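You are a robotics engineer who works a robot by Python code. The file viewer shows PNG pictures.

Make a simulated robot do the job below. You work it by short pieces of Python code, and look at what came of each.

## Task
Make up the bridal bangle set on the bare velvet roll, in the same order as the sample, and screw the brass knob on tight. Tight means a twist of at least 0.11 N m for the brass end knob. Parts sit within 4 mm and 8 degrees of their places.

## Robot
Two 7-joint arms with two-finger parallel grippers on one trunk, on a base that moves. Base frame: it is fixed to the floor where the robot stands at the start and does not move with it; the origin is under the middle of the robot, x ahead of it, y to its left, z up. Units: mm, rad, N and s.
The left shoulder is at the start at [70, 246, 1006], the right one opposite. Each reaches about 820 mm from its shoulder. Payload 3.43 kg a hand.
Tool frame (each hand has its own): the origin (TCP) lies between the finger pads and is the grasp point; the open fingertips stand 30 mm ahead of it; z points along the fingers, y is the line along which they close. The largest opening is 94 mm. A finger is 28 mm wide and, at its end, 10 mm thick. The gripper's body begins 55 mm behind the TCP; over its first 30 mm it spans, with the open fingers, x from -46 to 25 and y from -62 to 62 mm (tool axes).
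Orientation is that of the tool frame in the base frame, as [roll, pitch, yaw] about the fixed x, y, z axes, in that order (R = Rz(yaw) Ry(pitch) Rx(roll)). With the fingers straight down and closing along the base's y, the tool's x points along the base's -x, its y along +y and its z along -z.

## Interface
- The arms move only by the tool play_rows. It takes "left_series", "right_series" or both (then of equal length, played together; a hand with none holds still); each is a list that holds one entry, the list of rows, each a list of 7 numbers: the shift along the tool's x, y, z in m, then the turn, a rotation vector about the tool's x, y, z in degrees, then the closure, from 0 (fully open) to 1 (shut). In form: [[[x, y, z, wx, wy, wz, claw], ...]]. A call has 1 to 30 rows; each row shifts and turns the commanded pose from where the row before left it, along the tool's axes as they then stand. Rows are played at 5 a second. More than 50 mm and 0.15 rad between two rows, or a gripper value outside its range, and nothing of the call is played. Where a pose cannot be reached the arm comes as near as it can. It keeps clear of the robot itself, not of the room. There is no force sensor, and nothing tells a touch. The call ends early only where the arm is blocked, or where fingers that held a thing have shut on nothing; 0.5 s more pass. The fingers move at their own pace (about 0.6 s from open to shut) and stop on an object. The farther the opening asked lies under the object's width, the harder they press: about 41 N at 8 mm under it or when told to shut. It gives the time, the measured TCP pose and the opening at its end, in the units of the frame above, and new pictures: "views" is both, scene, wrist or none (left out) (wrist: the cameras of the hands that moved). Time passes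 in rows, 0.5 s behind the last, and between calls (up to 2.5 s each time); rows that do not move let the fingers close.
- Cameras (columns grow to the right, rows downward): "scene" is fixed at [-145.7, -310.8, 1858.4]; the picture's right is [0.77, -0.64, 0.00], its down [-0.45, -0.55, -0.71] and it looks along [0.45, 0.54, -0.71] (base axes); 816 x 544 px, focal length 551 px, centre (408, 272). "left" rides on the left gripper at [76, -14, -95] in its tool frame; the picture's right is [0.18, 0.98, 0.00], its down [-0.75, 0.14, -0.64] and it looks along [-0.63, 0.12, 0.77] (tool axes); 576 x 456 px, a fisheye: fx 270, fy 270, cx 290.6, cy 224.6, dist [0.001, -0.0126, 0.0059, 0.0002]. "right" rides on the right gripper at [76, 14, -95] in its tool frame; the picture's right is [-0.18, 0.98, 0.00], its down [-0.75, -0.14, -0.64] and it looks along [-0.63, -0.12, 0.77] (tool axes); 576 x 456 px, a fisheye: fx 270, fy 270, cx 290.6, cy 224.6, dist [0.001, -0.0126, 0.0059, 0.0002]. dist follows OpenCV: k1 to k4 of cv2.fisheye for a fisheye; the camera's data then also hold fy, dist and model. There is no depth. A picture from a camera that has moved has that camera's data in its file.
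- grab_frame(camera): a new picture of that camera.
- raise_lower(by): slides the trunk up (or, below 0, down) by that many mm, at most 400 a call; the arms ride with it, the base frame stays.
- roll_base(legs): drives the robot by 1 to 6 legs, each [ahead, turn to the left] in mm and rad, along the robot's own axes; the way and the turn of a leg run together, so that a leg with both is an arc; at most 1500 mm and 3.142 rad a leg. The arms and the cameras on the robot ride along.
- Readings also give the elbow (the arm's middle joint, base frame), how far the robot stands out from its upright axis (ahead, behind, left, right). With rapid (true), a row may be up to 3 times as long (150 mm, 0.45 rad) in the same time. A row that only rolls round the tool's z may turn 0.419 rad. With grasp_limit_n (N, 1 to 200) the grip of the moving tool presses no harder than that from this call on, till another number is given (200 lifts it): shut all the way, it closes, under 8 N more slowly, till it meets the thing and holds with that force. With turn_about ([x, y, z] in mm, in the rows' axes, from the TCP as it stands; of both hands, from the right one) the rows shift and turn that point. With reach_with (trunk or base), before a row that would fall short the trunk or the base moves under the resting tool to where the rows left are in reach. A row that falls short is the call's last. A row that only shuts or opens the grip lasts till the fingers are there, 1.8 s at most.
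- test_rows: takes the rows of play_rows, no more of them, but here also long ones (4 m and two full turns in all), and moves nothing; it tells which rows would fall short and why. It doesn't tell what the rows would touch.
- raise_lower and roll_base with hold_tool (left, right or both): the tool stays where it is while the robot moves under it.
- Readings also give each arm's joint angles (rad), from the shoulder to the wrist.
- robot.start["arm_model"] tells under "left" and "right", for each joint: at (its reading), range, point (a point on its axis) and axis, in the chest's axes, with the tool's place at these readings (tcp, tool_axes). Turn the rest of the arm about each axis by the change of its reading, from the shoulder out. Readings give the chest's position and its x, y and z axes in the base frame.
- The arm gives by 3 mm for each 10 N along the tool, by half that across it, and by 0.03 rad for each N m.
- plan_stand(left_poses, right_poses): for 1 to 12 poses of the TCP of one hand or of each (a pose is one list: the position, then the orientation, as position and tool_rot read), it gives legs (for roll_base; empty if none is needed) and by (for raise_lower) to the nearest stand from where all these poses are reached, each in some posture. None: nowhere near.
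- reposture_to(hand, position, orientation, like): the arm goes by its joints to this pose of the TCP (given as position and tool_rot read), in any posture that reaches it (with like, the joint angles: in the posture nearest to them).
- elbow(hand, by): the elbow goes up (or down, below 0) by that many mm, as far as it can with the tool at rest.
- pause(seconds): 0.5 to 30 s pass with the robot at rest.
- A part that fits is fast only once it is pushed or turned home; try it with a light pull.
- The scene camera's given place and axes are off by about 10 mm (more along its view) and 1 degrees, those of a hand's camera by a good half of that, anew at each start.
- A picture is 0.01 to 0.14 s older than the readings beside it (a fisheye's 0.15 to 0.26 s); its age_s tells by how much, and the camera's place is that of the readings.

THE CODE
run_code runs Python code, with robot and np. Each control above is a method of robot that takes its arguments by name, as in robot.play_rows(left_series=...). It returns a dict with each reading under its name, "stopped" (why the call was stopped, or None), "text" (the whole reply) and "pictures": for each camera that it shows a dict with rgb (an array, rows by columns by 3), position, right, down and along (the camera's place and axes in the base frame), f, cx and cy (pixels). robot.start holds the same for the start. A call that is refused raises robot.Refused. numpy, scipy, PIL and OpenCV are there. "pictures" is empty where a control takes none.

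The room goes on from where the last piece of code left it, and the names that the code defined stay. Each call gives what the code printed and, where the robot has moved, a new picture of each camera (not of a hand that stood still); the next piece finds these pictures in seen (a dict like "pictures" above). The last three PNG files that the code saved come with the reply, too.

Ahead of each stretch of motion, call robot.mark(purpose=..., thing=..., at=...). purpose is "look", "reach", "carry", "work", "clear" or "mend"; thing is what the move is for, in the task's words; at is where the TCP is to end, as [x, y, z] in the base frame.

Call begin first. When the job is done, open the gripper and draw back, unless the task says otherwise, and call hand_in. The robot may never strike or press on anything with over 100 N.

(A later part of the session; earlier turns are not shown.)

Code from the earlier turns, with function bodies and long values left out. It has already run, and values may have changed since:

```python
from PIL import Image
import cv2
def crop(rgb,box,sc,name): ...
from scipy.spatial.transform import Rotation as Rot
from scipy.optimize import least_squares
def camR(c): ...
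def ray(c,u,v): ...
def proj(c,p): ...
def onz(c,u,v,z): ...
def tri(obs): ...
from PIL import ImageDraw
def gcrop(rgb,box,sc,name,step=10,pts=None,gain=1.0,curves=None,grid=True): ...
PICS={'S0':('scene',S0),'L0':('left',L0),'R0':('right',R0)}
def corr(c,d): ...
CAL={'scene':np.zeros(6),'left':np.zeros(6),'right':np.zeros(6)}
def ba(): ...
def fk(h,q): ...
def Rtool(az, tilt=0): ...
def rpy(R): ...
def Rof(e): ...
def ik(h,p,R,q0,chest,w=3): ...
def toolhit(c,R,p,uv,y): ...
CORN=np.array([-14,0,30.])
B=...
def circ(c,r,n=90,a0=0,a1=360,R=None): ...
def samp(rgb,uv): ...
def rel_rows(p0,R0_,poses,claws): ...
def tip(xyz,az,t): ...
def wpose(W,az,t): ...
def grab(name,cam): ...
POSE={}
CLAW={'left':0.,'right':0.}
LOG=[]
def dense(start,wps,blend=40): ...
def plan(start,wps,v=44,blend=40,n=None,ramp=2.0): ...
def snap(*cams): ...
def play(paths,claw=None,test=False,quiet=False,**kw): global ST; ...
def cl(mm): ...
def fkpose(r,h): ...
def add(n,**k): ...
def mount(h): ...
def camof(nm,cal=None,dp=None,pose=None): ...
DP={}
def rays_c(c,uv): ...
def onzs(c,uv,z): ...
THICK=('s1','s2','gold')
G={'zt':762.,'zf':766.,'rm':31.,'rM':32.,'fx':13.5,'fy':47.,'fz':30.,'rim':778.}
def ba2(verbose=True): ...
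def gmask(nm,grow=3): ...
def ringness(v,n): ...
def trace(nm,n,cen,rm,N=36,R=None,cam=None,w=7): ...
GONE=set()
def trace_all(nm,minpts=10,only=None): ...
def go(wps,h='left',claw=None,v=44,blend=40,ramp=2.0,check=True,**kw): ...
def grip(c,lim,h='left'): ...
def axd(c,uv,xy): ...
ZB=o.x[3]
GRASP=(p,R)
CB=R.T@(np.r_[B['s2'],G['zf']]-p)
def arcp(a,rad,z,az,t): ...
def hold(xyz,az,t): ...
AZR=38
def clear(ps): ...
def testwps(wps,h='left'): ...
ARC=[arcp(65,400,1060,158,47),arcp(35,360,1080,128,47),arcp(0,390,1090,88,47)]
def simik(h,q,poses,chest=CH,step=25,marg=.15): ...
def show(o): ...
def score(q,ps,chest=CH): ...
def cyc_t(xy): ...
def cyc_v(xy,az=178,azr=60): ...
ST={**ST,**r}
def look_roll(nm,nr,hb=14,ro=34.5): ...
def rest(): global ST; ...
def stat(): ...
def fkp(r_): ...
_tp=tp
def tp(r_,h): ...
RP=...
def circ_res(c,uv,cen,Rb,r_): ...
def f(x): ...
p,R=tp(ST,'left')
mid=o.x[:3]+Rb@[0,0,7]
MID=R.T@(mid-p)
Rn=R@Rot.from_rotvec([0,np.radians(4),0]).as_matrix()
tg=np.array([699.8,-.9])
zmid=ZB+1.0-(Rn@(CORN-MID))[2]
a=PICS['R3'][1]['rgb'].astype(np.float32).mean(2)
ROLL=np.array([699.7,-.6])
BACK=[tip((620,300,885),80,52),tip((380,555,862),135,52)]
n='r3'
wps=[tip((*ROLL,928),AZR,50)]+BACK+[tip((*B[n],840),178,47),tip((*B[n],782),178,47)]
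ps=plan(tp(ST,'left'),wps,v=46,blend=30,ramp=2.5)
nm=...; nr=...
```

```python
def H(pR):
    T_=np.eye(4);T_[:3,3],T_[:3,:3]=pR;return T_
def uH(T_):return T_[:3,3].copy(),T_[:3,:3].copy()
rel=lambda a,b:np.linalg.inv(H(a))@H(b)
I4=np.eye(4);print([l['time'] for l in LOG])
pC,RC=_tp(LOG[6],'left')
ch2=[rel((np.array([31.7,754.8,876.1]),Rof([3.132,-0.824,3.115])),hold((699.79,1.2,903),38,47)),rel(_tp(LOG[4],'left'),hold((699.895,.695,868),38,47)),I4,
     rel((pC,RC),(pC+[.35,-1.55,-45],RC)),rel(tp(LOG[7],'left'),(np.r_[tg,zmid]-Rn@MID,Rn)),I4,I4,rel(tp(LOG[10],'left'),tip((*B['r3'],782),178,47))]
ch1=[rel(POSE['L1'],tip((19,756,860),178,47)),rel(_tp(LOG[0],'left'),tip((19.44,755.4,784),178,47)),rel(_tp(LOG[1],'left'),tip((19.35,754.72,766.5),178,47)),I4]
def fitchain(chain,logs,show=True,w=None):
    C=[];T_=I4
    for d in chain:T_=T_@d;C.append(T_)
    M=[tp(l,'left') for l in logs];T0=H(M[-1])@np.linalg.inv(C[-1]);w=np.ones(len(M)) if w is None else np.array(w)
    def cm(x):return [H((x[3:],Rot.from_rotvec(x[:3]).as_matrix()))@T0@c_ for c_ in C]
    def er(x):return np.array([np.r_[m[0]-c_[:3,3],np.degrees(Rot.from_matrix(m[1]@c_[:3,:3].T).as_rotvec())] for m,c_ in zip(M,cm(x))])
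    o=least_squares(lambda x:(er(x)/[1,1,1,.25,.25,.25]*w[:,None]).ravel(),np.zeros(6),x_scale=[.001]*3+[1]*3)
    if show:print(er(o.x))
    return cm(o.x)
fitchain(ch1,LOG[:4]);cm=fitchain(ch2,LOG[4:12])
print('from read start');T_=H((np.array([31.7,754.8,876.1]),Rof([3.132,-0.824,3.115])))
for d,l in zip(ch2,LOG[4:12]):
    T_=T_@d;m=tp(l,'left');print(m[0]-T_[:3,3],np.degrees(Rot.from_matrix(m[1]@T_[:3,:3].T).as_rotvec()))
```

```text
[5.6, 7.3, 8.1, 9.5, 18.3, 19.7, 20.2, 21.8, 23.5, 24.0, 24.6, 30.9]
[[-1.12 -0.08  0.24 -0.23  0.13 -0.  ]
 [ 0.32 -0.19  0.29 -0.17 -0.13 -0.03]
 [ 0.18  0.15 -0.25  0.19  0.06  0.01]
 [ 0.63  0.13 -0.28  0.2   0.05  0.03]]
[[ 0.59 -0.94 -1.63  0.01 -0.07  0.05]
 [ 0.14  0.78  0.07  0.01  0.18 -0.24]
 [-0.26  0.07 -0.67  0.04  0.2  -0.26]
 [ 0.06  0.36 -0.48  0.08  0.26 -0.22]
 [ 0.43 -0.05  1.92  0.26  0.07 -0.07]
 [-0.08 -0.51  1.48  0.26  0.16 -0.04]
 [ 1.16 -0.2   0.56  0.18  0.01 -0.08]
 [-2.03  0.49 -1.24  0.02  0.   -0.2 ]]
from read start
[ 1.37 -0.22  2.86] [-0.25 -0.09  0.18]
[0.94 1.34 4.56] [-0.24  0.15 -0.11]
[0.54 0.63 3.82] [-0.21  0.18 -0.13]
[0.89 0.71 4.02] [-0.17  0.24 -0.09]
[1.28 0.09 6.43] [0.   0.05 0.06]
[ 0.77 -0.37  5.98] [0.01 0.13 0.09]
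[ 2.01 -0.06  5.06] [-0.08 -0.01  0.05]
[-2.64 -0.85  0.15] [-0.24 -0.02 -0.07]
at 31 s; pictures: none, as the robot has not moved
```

```python
CHAIN=list(ch2);CLOG=list(LOG[4:12]);CW=[.6,.4,.4,1,.3,.3,.5,.6]
CMD={'left':uH(fitchain(CHAIN,CLOG,True,CW)[-1])}
def play(paths,claw=None,test=False,quiet=False,wt=1.,**kw):
    global ST
    args={};N=max(len(p) for p in paths.values());new={}
    for h,ps in paths.items():
        ps=ps+[ps[-1]]*(N-len(ps));c=(claw or {}).get(h,CLAW[h]);cl_=list(c) if np.ndim(c) else [c]*N
        args[h+'_series']=[rel_rows(*CMD.get(h,tp(ST,h)),ps,cl_)];new[h]=cl_[-1]
    if test:
        t=robot.test_rows(**args)['text']
        if not t.startswith('every'):print(N,'rows:',t)
        return t.startswith('every')
    r=robot.play_rows(**args,**kw);ST={**ST,**r};LOG.append(ST);CLAW.update(new)
    for h,ps in paths.items():
        if h=='left':CHAIN.append(rel(CMD[h],ps[-1]));CLOG.append(ST);CW.append(wt)
        CMD[h]=ps[-1];p,R=tp(ST,h)
        if not quiet:print(h,N,'rows t',r['time'],'p',p,'err',p-ps[-1][0],'rot',np.degrees(Rot.from_matrix(R@ps[-1][1].T).as_rotvec()),'open',ST[h+'_opening'],'q',ST[h+'_joint angles'],'trunk',ST['trunk travel left (down, up)'][1],'lean',ST['chest axes'][2][:2])
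    if r['stopped']:print(r['text']);raise RuntimeError('STOPPED '+str(r['stopped']))
    return r
def go(wps,h='left',claw=None,v=44,blend=40,ramp=2.0,check=True,**kw):
    ps=plan(CMD.get(h,tp(ST,h)),wps,v=v,blend=blend,ramp=ramp)
    if check and not play({h:ps},test=True):raise RuntimeError('not in reach')
    return play({h:ps},claw=None if claw is None else {h:claw},**kw)
def grip(c,lim=None,h='left',**kw):
    if lim:kw['grasp_limit_n']=lim
    return play({h:[CMD[h]]},claw={h:c},**kw)
def locate(nm,n,free_z=True):
    cam=camof(nm,dp=np.zeros(6));th=n in THICK;hz=7 if th else (7.3 if n[0]=='w' else 4.3);rm=32.2 if th else 31.03;x=np.r_[B[n],G['zf']+hz]
    for it in range(2):
        t=trace(nm,n,x,rm,N=72,cam=cam,w=8)[:,:2]
        o=least_squares(lambda x:np.r_[np.linalg.norm(onzs(cam,t,x[2])[:,:2]-x[:2],axis=1)-rm,(x[2]-G['zf']-hz)*(0.01 if free_z else 10)],x,loss='soft_l1',f_scale=.4);x=o.x
    print(n,'at',x[:2],'map',B[n],'floor',round(x[2]-hz,2),'n',len(t),'rms',o.fun.std().round(2));return x[:2]
locate('L10','r3');xy=locate('L10','r3',False)
for n in('w2','r2','g2'):locate('L10',n)
```

```text
[[ 0.6  -1.06 -1.12  0.02 -0.11  0.05]
 [ 0.17  0.68  0.58  0.03  0.14 -0.24]
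 [-0.22 -0.03 -0.16  0.06  0.16 -0.26]
 [ 0.13  0.27  0.03  0.1   0.22 -0.22]
 [ 0.53 -0.13  2.44  0.27  0.03 -0.07]
 [ 0.02 -0.59  1.99  0.27  0.12 -0.04]
 [ 1.26 -0.27  1.07  0.19 -0.03 -0.08]
 [-1.94  0.39 -1.01  0.03 -0.04 -0.19]]
r3 at [ 24.4  631.66] map [ 25.   632.58] floor 761.51 n 67 rms 0.39
r3 at [ 24.77 631.6 ] map [ 25.   632.58] floor 764.27 n 66 rms 0.42
w2 at [-39.22 688.96] map [-38.57 692.74] floor 760.69 n 65 rms 0.08
r2 at [ 77.47 818.9 ] map [ 77.53 819.5 ] floor 762.52 n 50 rms 0.62
g2 at [136.45 884.52] map [135.79 884.42] floor 762.73 n 72 rms 0.62
at 31 s; pictures: none, as the robot has not moved
```

```python
trace_all('L10',14,only=['r3','r2','g2']);ba2(False);print({k:round(float(v),2) for k,v in G.items()},CAL['left'][3:],DP['L10'][3:])
n='r3';xy=np.array([24.7,631.7])
def e_(az):return np.array([np.cos(np.radians(az)),np.sin(np.radians(az))])
go([tip((*xy,765.0),178,47)],v=7,ramp=1.5,check=False)
p,R=tp(ST,'left');e=p+R@CORN-np.r_[xy,765];print('corner err',e)
if np.abs(e).max()<2:grip(1,5)
nm,=snap('left');gcrop(PICS[nm][1]['rgb'],(170,100,400,300),5.5,'b.png',gain=1.4);locate(nm,n)
```

```text
{'zt': 760.38, 'zf': 763.9, 'rm': 31.01, 'rM': 32.19, 'fx': 13.4, 'fy': 47.94, 'fz': 29.6, 'rim': 773.45} [1.51 3.03 2.67] [0.28 0.5  1.05]
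left 4 rows t 32.0 p [ 36.   631.83 796.54] err [-1.08  0.56  0.84] rot [-0.17 -0.   -0.21] open 82.2 q [2.52, 0.911, -1.37, 1.894, -0.693, -0.571, -0.557] trunk 174.0 lean [0.0001, 0.0001]
corner err [-1.08  0.51  0.84]
left 1 rows t 33.4 p [ 36.45 631.79 796.41] err [-0.63  0.52  0.71] rot [-0.22 -0.02 -0.21] open 67.6 q [2.522, 0.911, -1.37, 1.894, -0.691, -0.572, -0.559] trunk 174.0 lean [0.0001, 0.0001]
pics ['L11']
r3 at [ 24.18 632.66] map [ 24.7  632.19] floor 765.08 n 51 rms 0.52
at 33 s; pictures: scene, left, b.png
```

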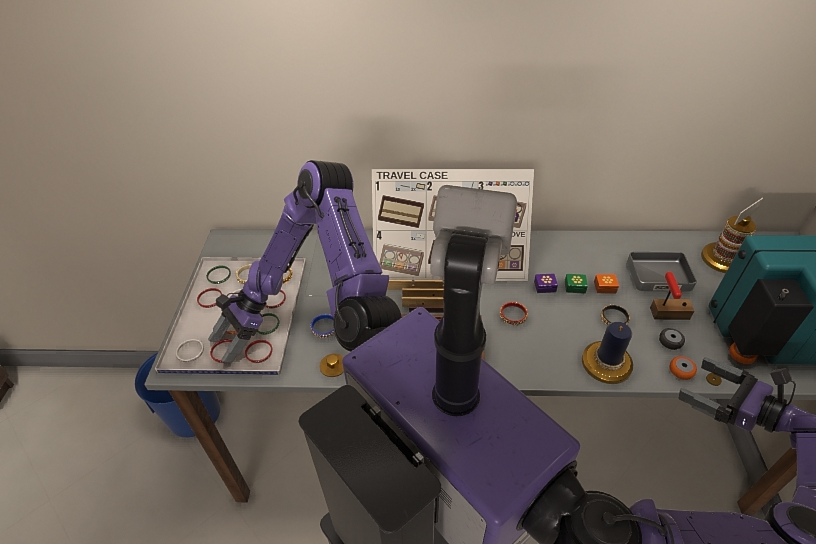

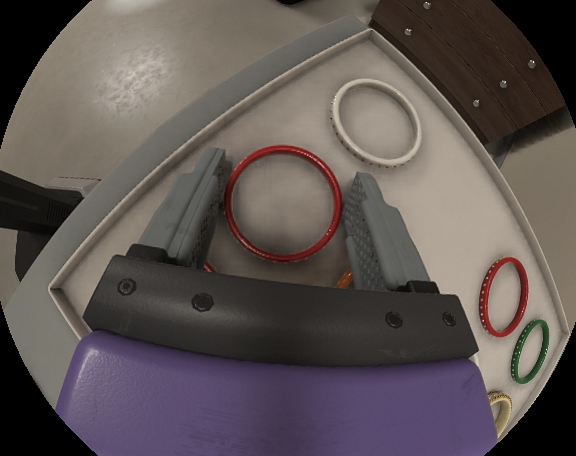

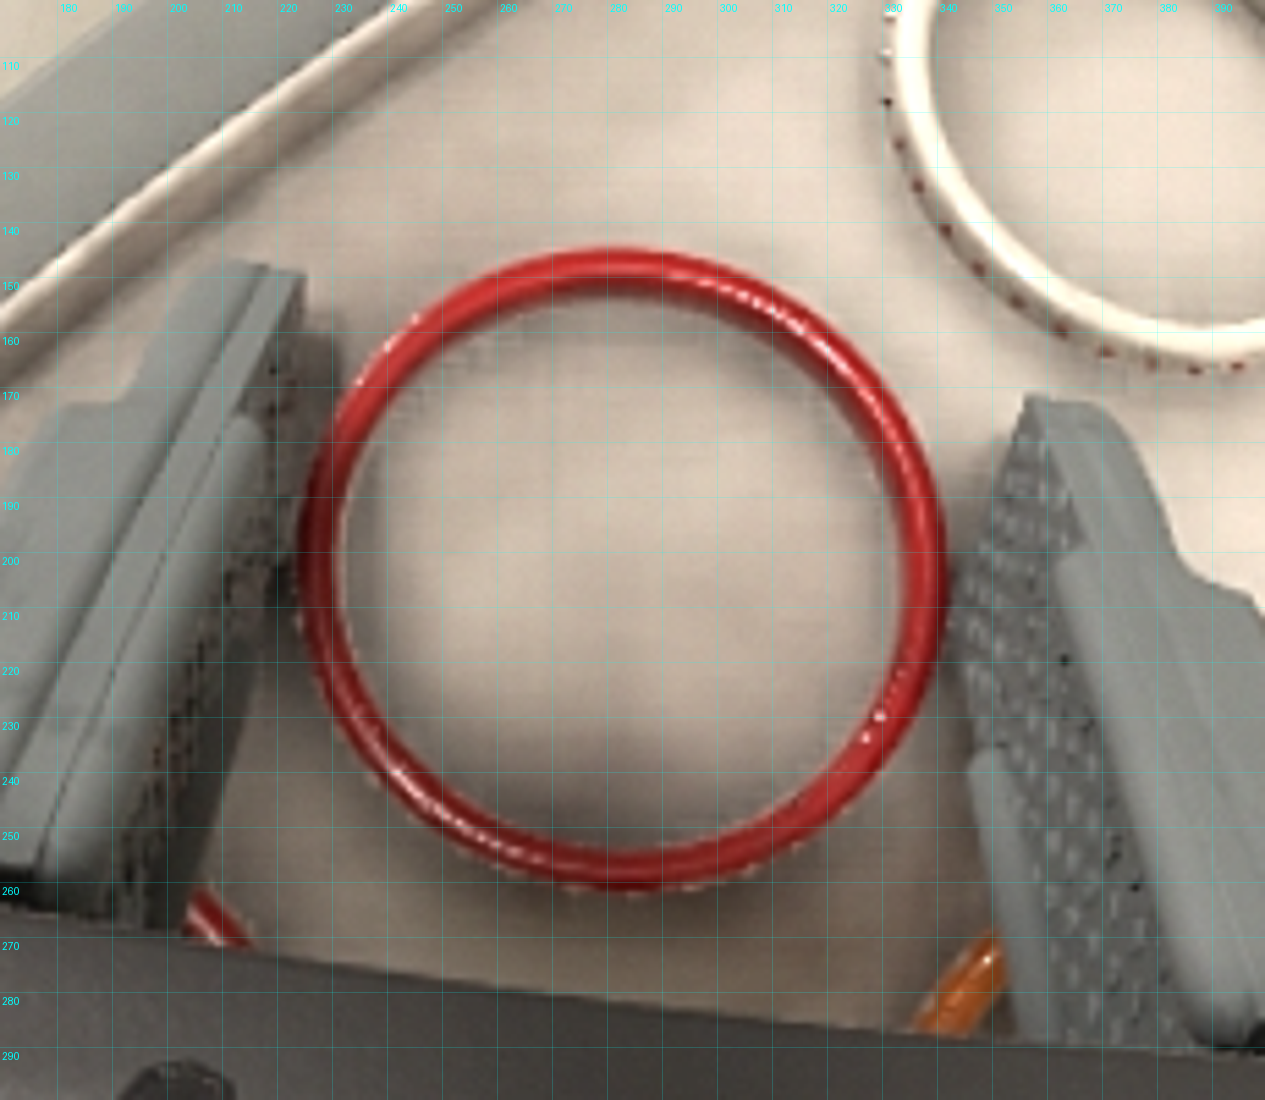

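```python
def held(nm,n,xy=None):
    global GRASP,CB
    p,R=POSE[nm];GRASP=(p,R);xy=locate(nm,n,False);CB=R.T@(np.r_[xy,G['zf']]-p);print('CB',CB);GONE.add(n)
def refit(show=False):
    w=np.array(CW)*0.93**np.arange(len(CW))[::-1]
    new=uH(fitchain(CHAIN,CLOG,show,w)[-1]);print('refit shift',new[0]-CMD['left'][0]);CMD['left']=new
def snapR():
    nr,=snap('right');POSE[nr]=RP;return nr
def rolltop(nm):
    # edge of the roll's flat top and the stud's top
    cam=camof(nm,dp=np.zeros(6));rgb=PICS[nm][1]['rgb'].astype(float);u,v=proj(cam,[*ROLL,895.75])[0]
    yy,xx=np.mgrid[:456,:576];k=np.hypot(xx-u,yy-v)<11;g=rgb[...,0]+rgb[...,1];m=(k&(g>.72*g[k].max())).astype(np.uint8)
    nl,lab,stt,cen=cv2.connectedComponentsWithStats(m);i=1+stt[1:,4].argmax();q=onz(cam,*cen[i],895.75);print('stud px',cen[i],'area',stt[i,4],'->',q[:2]);return q[:2]
def ring_pose(nm,n):
    cam=camof(nm,dp=np.zeros(6));p,R=POSE[nm];th=n in THICK;hz=7 if th else (7.3 if n[0]=='w' else 4.3);rm=32.2 if th else 31.03
    x0=p+R@CB+[0,0,hz];x=x0.copy()
    for it in range(2):
        t=trace(nm,n,x,rm,N=72,cam=cam,w=5)[:,:2]
        o=least_squares(lambda x:np.r_[np.linalg.norm(onzs(cam,t,x[2])[:,:2]-x[:2],axis=1)-rm,(x[2]-x0[2])*.01],x,loss='soft_l1',f_scale=.3);x=o.x
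    print('ring seen',x,'minus model',x-x0,'n',len(t),'rms',o.fun.std().round(2));return x
def carry(n,label,zend):
    robot.mark(purpose='carry',thing=label+' onto the velvet roll',at=hold((*ROLL,zend),AZR,47)[0].tolist())
    p,R=CMD['left'];ps=plan(CMD['left'],[(p+[0,0,80],R)]+ARC+[hold((*ROLL,938),AZR,47),hold((*ROLL,892),AZR,47)],v=46,blend=32,ramp=3)
    print(len(ps),clear(ps));assert len(ps)<=30 and clear(ps)[0]>40 and play({'left':ps},test=True)
    play({'left':ps},wt=.6)
held('L11','r3');refit()
carry('r3','red bangle',793)
nm,=snap('left');nr=snapR();rolltop(nm);ring_pose(nm,'r3');look_roll(nm,nr,8,33)
```

```text
r3 at [ 23.86 632.81] map [ 24.7  632.19] floor 763.91 n 51 rms 0.52
CB [-15.15   0.66  31.41]
refit shift [-0.53  0.41  0.5 ]
29 (61, 914)
left 29 rows t 39.7 p [689.32  -7.38 921.85] err [-0.01  0.49 -2.65] rot [ 0.03 -0.03  0.07] open 67.6 q [2.182, -0.241, 0.817, 1.443, -1.051, -1.545, -0.513] trunk 174.0 lean [0.0001, -0.0004]
pics ['L12']
pics ['R9']
stud px [286.27 200.73] area 41 -> [699.84  -0.96]
ring seen [698.29  -0.72 895.1 ] minus model [-1.4  -0.64  1.44] n 53 rms 0.92
bangle bottom [699.69  -0.08 889.36] off axis [-0.01  0.52]
at 40 s; pictures: scene, left, a.png
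```

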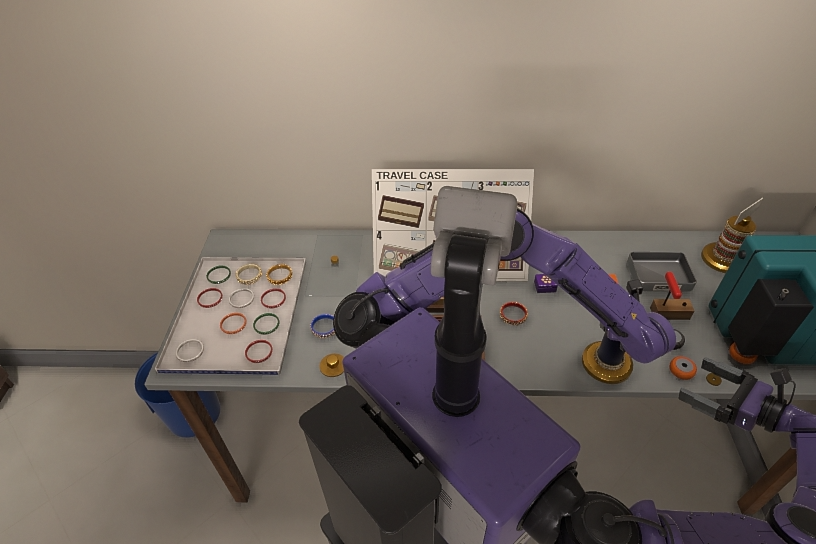

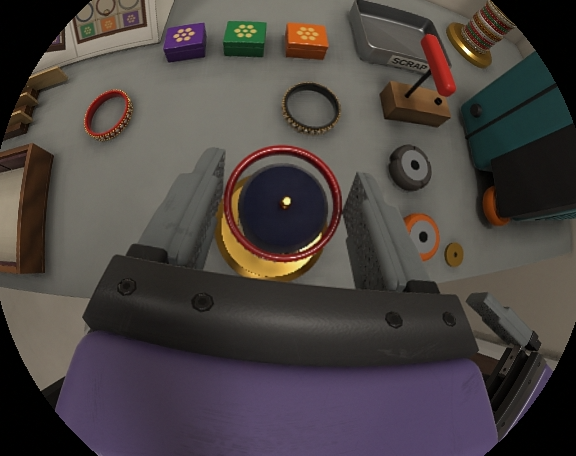

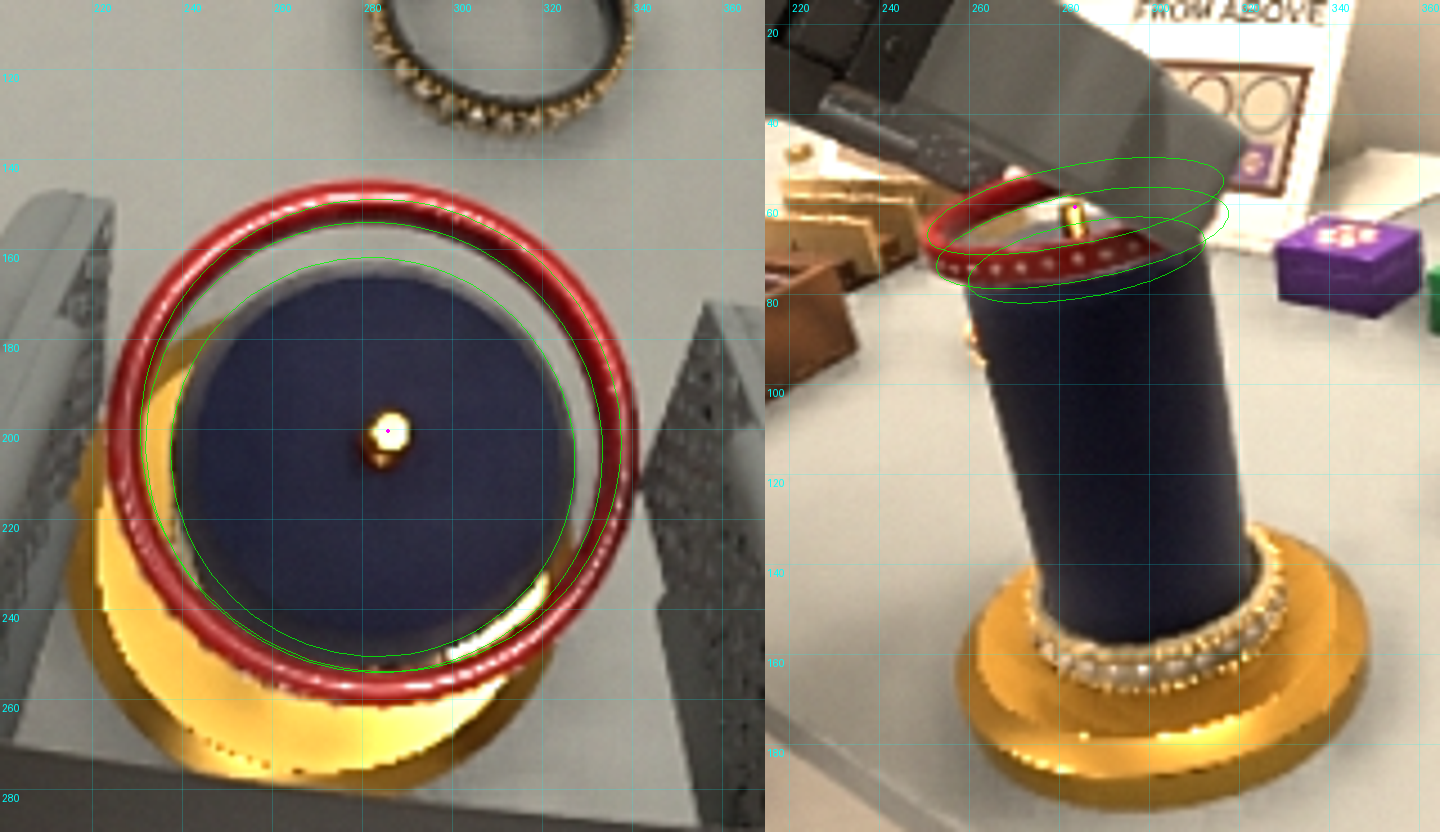

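```python
def offaxis(nm):
    p,R=POSE[nm];cb=p+R@CB;d=cb[:2]-rolltop(nm);print('bottom z',cb[2].round(1),'off',d);return d
p,R=CMD['left'];d=np.array([.3,-1.3,0])
go([(p+d+[0,0,-1],R),(p+d+[0,0,-25],R)],v=7,blend=1,ramp=2,check=False)
nm,=snap('left');nr=snapR();offaxis(nm);look_roll(nm,nr,8,33)
```

```text
left 6 rows t 41.2 p [690.5   -9.24 899.08] err [ 0.86 -0.08 -0.42] rot [ 0.01 -0.05  0.06] open 67.6 q [2.091, -0.23, 0.836, 1.419, -1.121, -1.583, -0.468] trunk 174.0 lean [0.0001, 0.0]
pics ['L13']
pics ['R10']
stud px [286.89 189.22] area 55 -> [699.72  -0.59]
bottom z 866.6 off [ 1.16 -1.37]
bangle bottom [700.88  -1.96 866.59] off axis [ 1.18 -1.36]
at 41 s; pictures: scene, left, a.png
```

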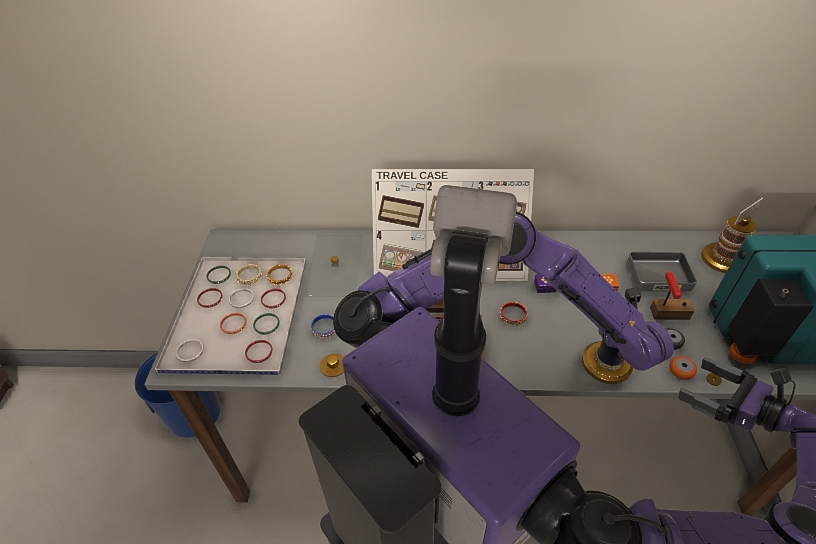

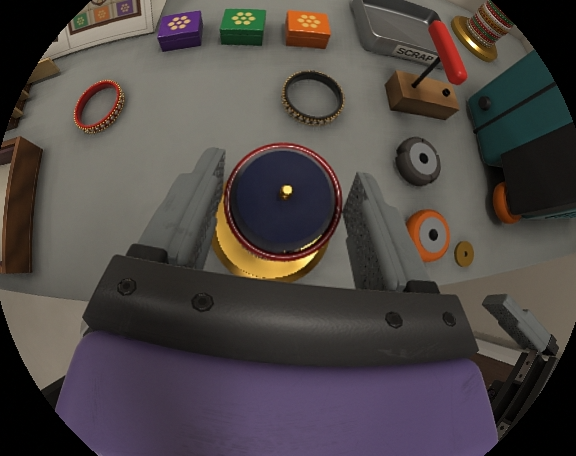

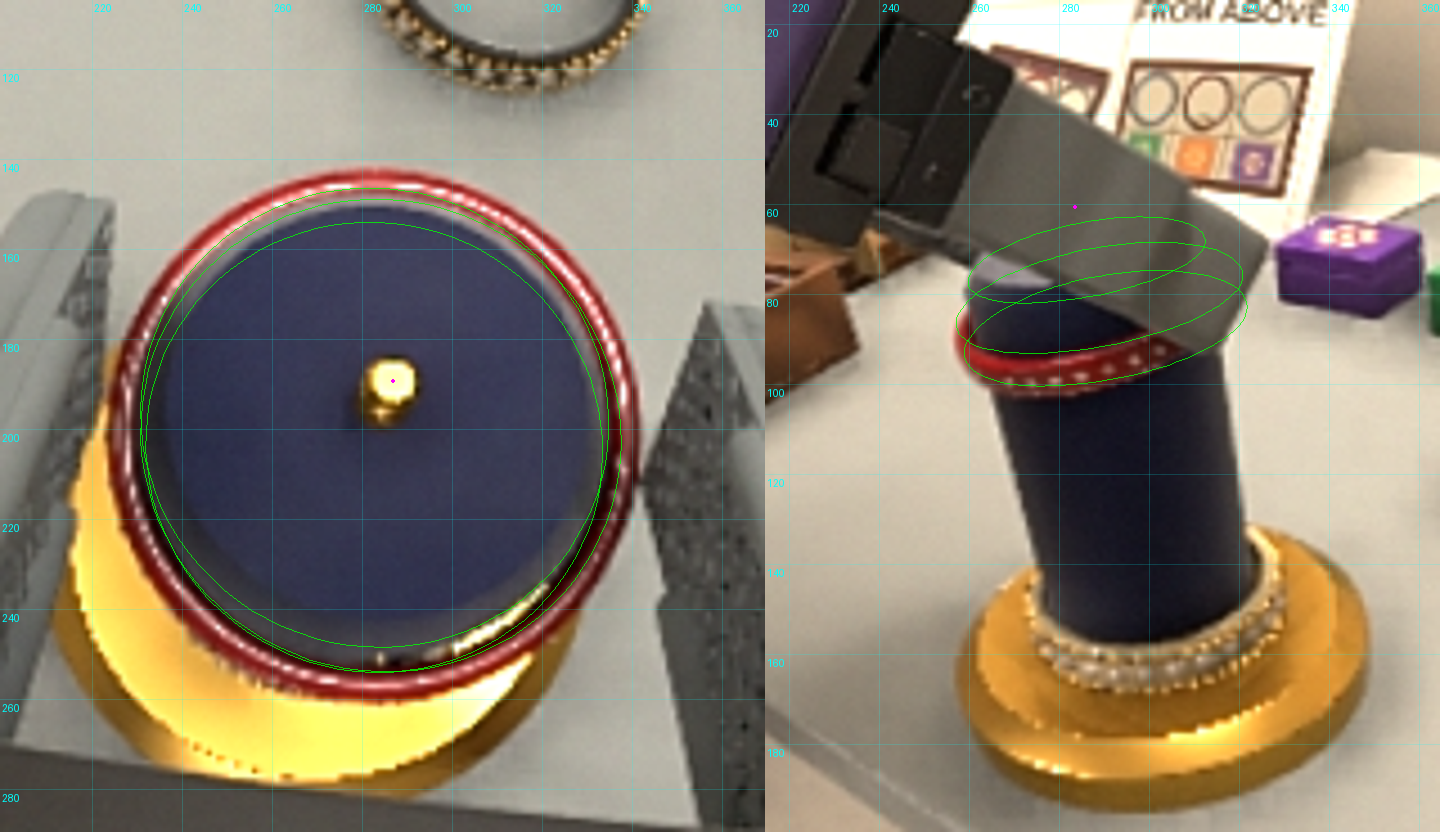

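```python
def unwrapR(nr,name='b.png',ro=33.5):
    c=camof(nr);az=np.degrees(np.arctan2(*(c['position'][:2]-ROLL)[::-1]));zs=np.arange(900,765,-.25)
    un=np.array([samp(c['rgb'],proj(c,circ([*ROLL,z],ro,140,az-70,az+70))) for z in zs])
    im=Image.fromarray(np.clip(un*1.6,0,255).astype(np.uint8)).resize((560,1080),Image.BICUBIC);d=ImageDraw.Draw(im,'RGBA')
    for z in range(770,900,10):y=(900-z)*8;d.line([(0,y),(560,y)],fill=(0,255,255,90));d.text((2,y),str(z),fill=(0,255,255,255))
    a=gcrop(c['rgb'],(235,20,365,200),6,name,gain=1.5,grid=False);o=Image.new('RGB',(a.width+560,1080));o.paste(a,(0,0));o.paste(im,(a.width,0));o.save(name)
POSE['R8']=RP;unwrapR('R8')
BIAS=np.array([.7,0])
go([hold((*(ROLL-BIAS),863),AZR,47),hold((*(ROLL-BIAS),793.5),AZR,47)],v=11,blend=2,ramp=2.5,check=False)
nm,=snap('left');nr=snapR();look_roll(nm,nr,8,33)
```

```text
left 10 rows t 43.6 p [690.72  -7.11 825.58] err [ 2.09  0.75 -0.42] rot [-0.04 -0.04  0.16] open 67.6 q [1.864, -0.223, 0.834, 1.349, -1.299, -1.614, -0.38] trunk 174.0 lean [0.0003, -0.0001]
pics ['L14']
pics ['R11']
bangle bottom [701.09   0.16 793.08] off axis [1.39 0.76]
at 44 s; pictures: scene, left, b.png, a.png
```

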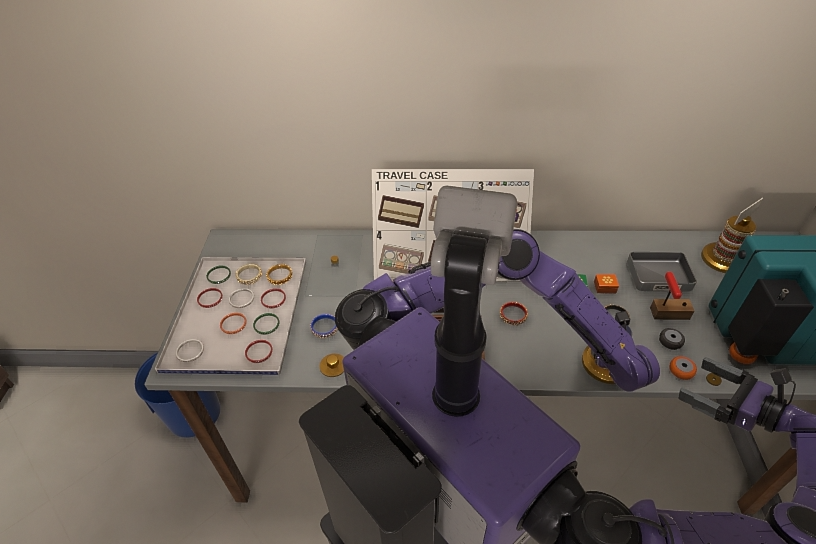

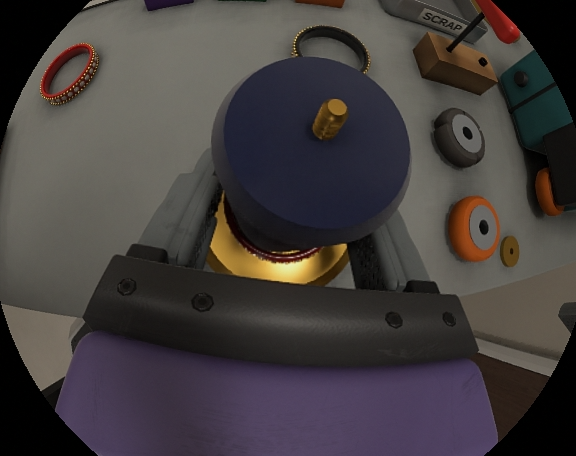

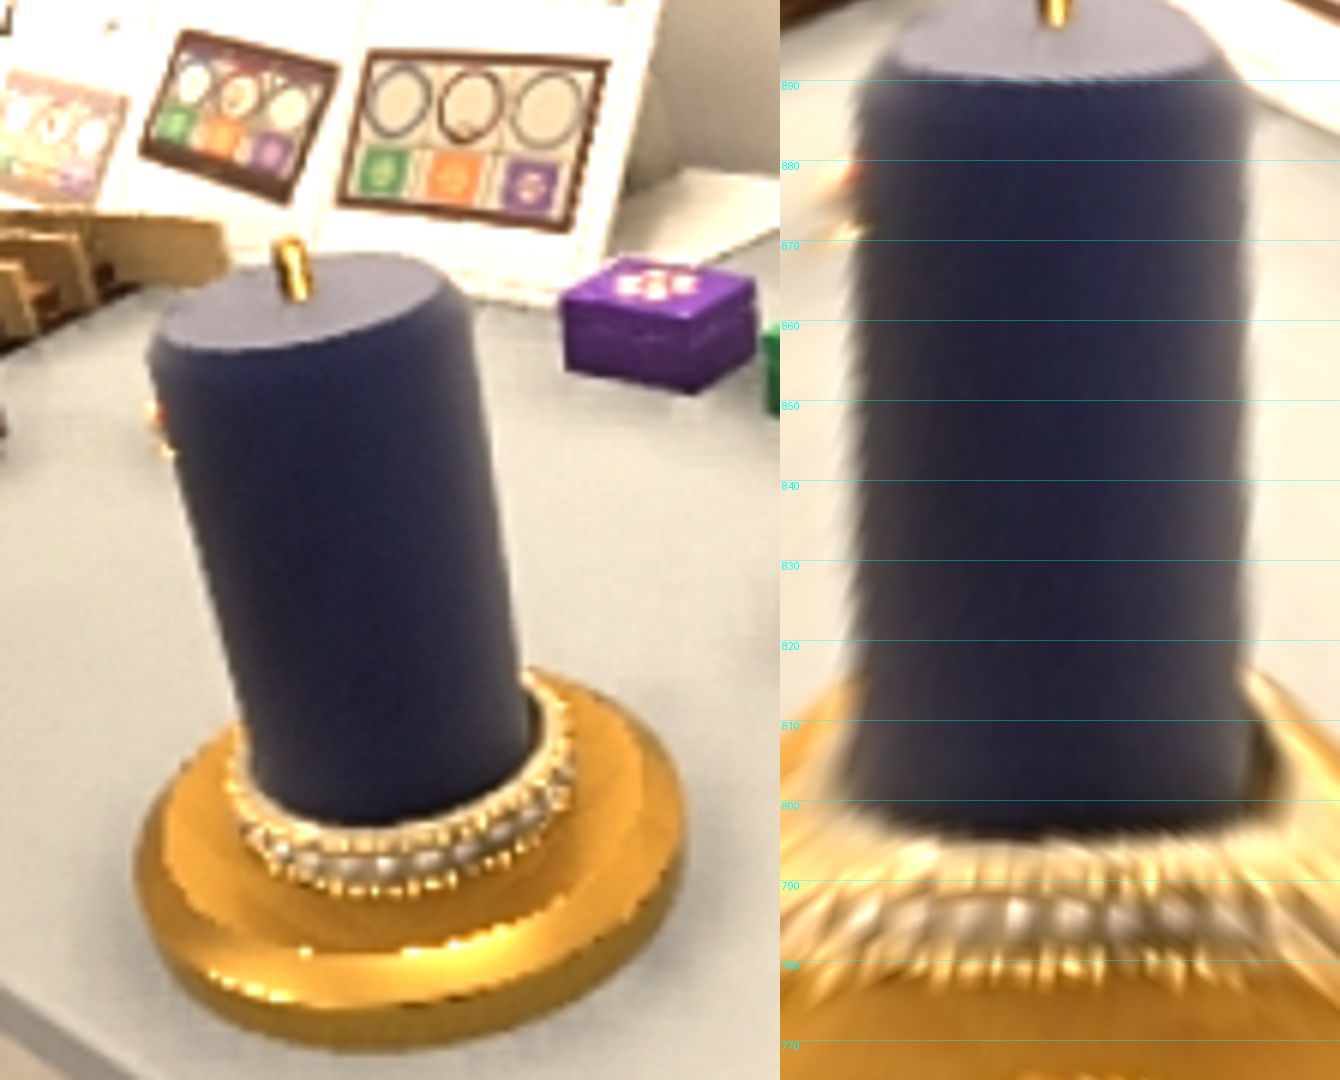

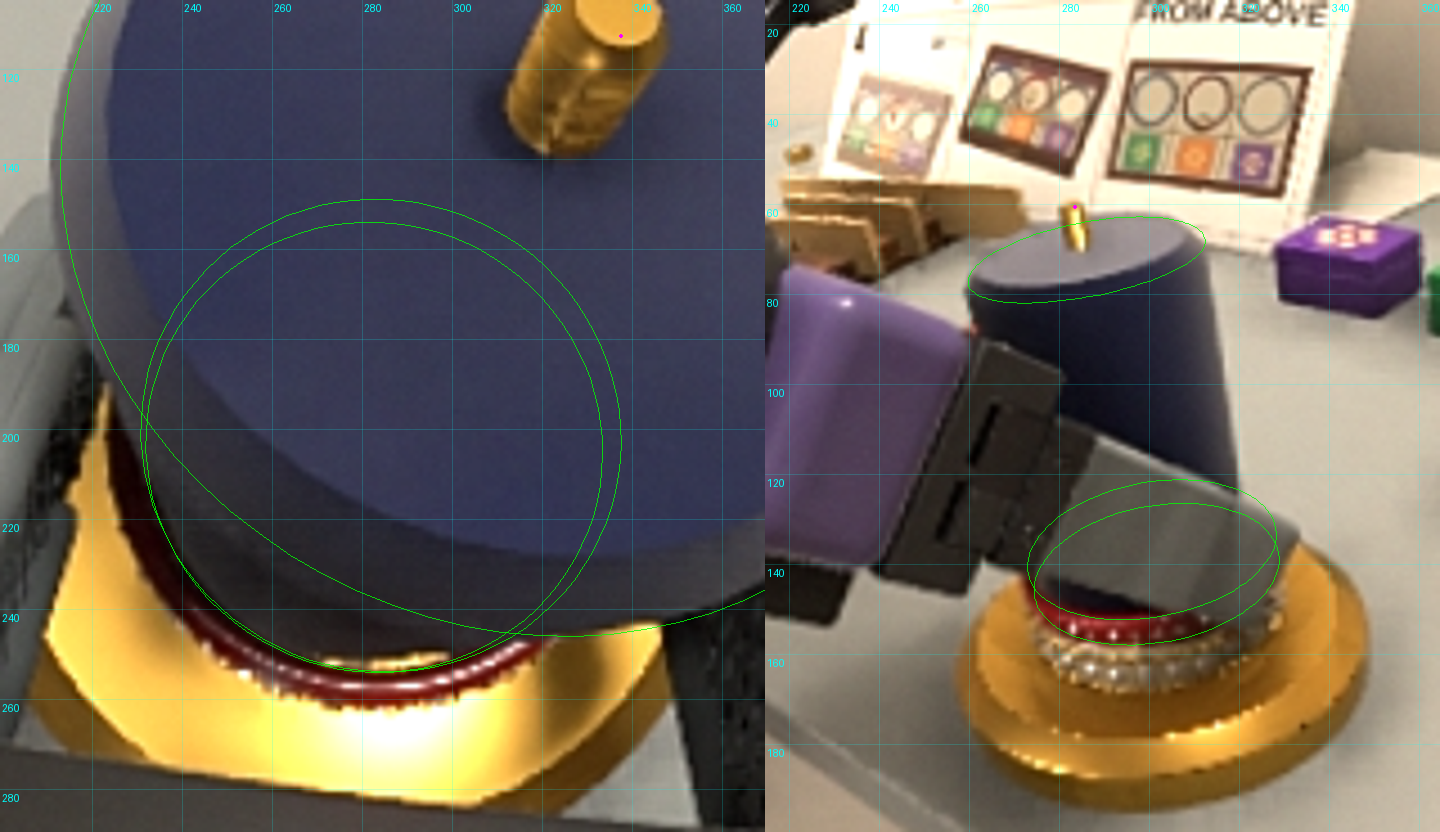

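```python
def nxt(prev,n,label,az=178,t=47,zh=783,back=None,op=81):
    p,R=CMD['left'];low=(p+np.array([[-14,0,30],[14,0,30]])@R.T)[:,2].min();up=(p+[0,0,928-low],R)
    wps=[up]+(BACK if back is None else back)+[tip((*B[n],838),az,t),tip((*B[n],zh),az,t)]
    ps=plan(CMD['left'],wps,v=47,blend=30,ramp=2.5);print(len(ps),clear(ps))
    assert len(ps)<=30 and clear(ps)[0]>40 and play({'left':ps},test=True)
    robot.mark(purpose='clear',thing=prev,at=up[0].tolist())
    grip(cl(op),wt=.5);assert ST['left_opening']>77
    robot.mark(purpose='reach',thing=label,at=tip((*B[n],765.5),az,t)[0].tolist())
    play({'left':ps},wt=.6);nm,=snap('left');nr=snapR();unwrapR(nr);locate(nm,n);return locate(nm,n,False)
xy=nxt('red bangle','g1','green bangle')
```

```text
26 (59, 854)
left 1 rows t 44.2 p [690.59  -7.52 825.18] err [ 1.95  0.34 -0.82] rot [ 0.04 -0.01  0.09] open 80.6 q [1.862, -0.225, 0.834, 1.347, -1.299, -1.616, -0.382] trunk 174.0 lean [0.0002, -0.0002]
left 26 rows t 50.0 p [158.33 640.81 814.15] err [-1.1   1.81  0.46] rot [ 0.04 -0.02  0.01] open 80.6 q [2.562, 0.785, -1.117, 1.845, -0.559, -0.944, -0.363] trunk 174.0 lean [0.0, 0.0002]
pics ['L15']
pics ['R12']
g1 at [146.49 639.69] map [147.05 639.44] floor 765.4 n 72 rms 0.48
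g1 at [146.19 639.82] map [147.05 639.44] floor 763.92 n 72 rms 0.5
at 50 s; pictures: scene, left, b.png
```

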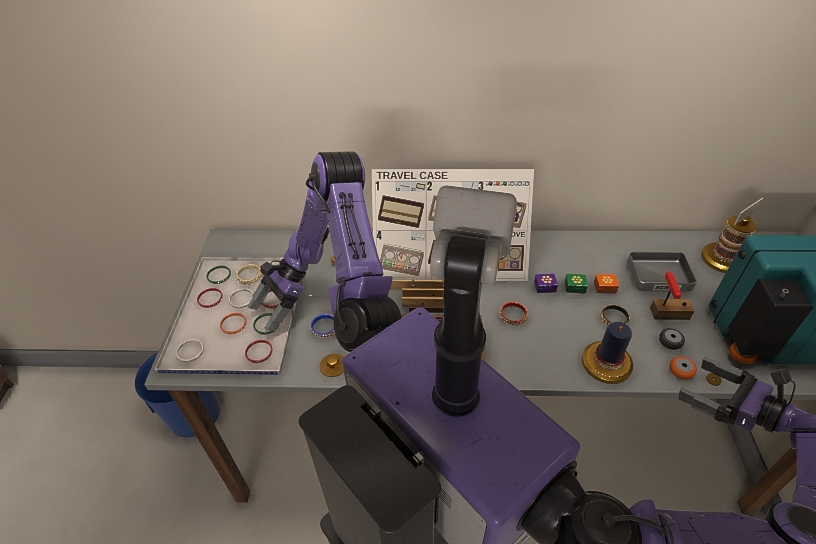

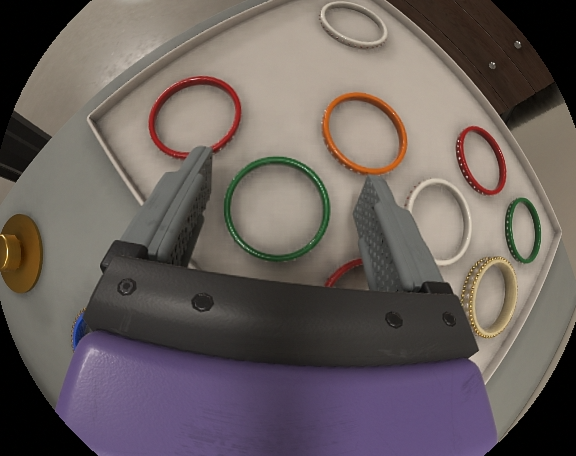

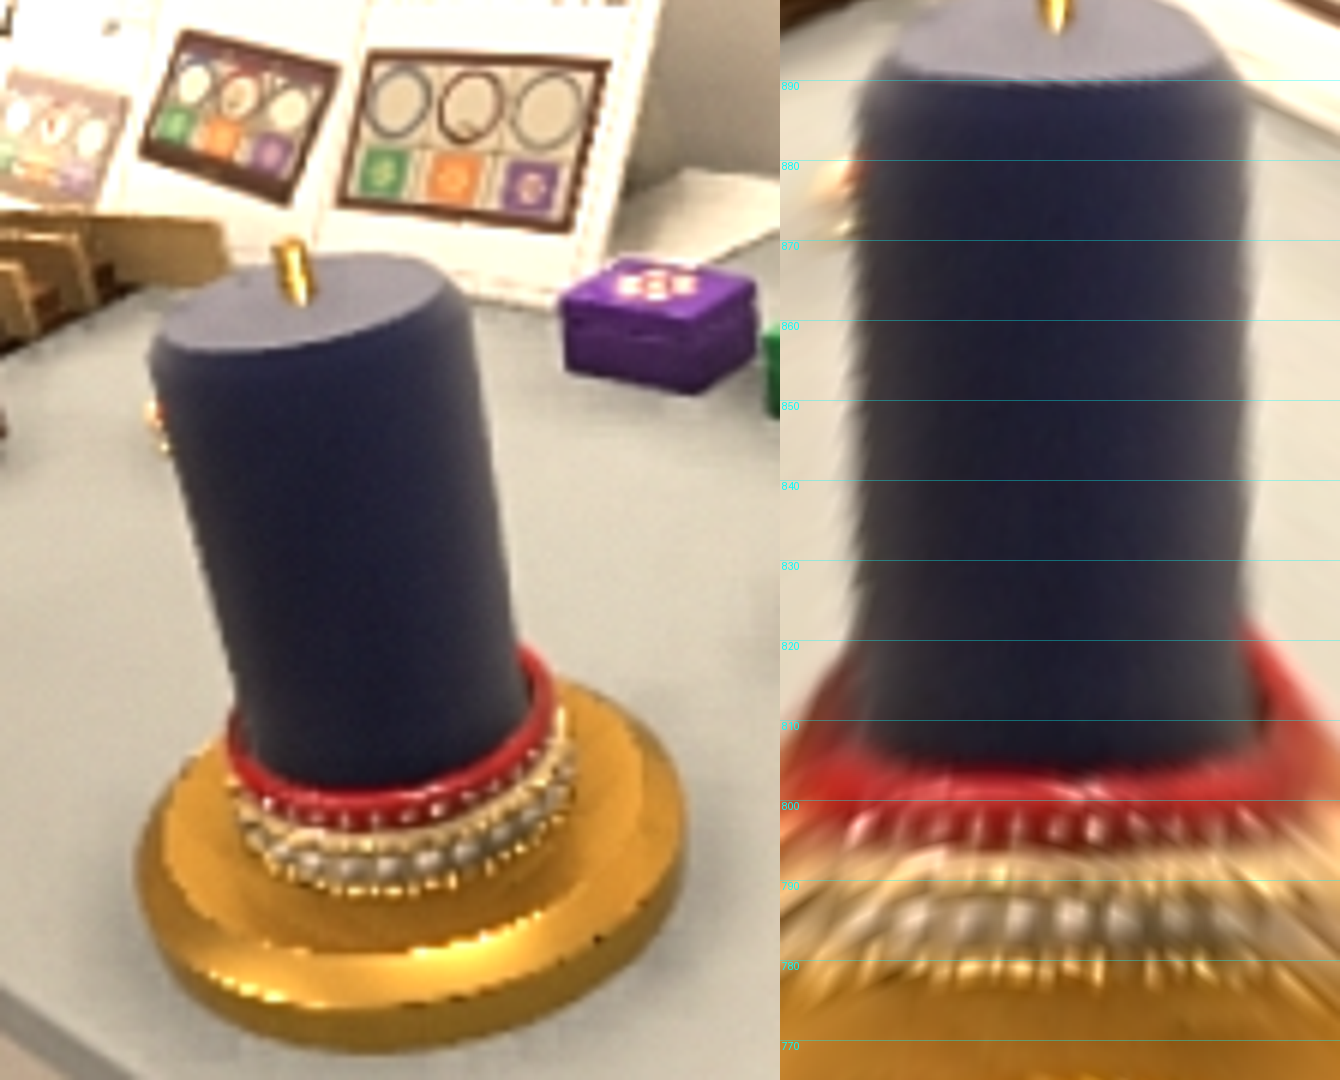

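```python
def pick(n,xy,az=178,t=47,z=765.2,lim=5):
    e=tp(ST,'left')[0]-CMD['left'][0]
    go([tip((*(xy-.6*e[:2]),z),az,t)],v=8,ramp=1.5,check=False)
    p,R=tp(ST,'left');e=p+R@(CORN if t else np.array([0,0,30.]))-np.r_[xy,z];print('tip err',e)
    assert np.abs(e).max()<2.2
    grip(1,lim);assert 64<ST['left_opening']<73
    nm,=snap('left');held(nm,n)
def carry(n,label,zend,t=47,azr=None,arc=None,zh=893):
    azr=azr or AZR
    robot.mark(purpose='carry',thing=label+' onto the velvet roll',at=hold((*ROLL,zend),azr,t)[0].tolist())
    p,R=CMD['left'];ps=plan(CMD['left'],[(p+[0,0,80],R)]+(ARC if arc is None else arc)+[hold((*(ROLL-BIAS),938),azr,t),hold((*(ROLL-BIAS),zh),azr,t)],v=46,blend=32,ramp=3)
    print(len(ps),clear(ps));assert len(ps)<=30 and clear(ps)[0]>40 and play({'left':ps},test=True)
    play({'left':ps},wt=.6)
    nm,=snap('left');nr=snapR();d=offaxis(nm);look_roll(nm,nr,*((14,34.5) if n in THICK else(8,33)));return d
pick('g1',np.array([146.4,639.7]))
BIAS=np.array([1.,.3])
d=carry('g1','green bangle',801)
```

```text
left 4 rows t 51.1 p [159.68 638.37 796.32] err [0.24 0.18 0.42] rot [ 0.05 -0.05  0.01] open 80.6 q [2.517, 0.824, -1.075, 1.826, -0.576, -0.925, -0.333] trunk 174.0 lean [0.0001, 0.0]
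tip err [ 0.92 -0.88  0.41]
left 1 rows t 52.5 p [160.22 638.61 796.56] err [0.78 0.43 0.66] rot [ 0.09 -0.12  0.  ] open 65.5 q [2.517, 0.822, -1.075, 1.826, -0.574, -0.923, -0.335] trunk 174.0 lean [0.0001, 0.0001]
pics ['L16']
g1 at [139.36 639.99] map [147.05 639.44] floor 763.97 n 48 rms 0.55
CB [-9.56  0.59 37.58]
27 (61, 911)
left 27 rows t 58.3 p [682.04 -11.99 925.99] err [0.23 1.35 0.37] rot [ 0.13 -0.17  0.06] open 65.5 q [2.189, -0.241, 0.838, 1.457, -1.042, -1.573, -0.489] trunk 174.0 lean [0.0004, -0.0001]
pics ['L17']
pics ['R13']
stud px [288.42 188.42] area 33 -> [699.55  -0.94]
bottom z 893.4 off [-0.54  1.48]
bangle bottom [699.01   0.54 893.44] off axis [-0.69  1.14]
at 58 s; pictures: scene, left, a.png
```

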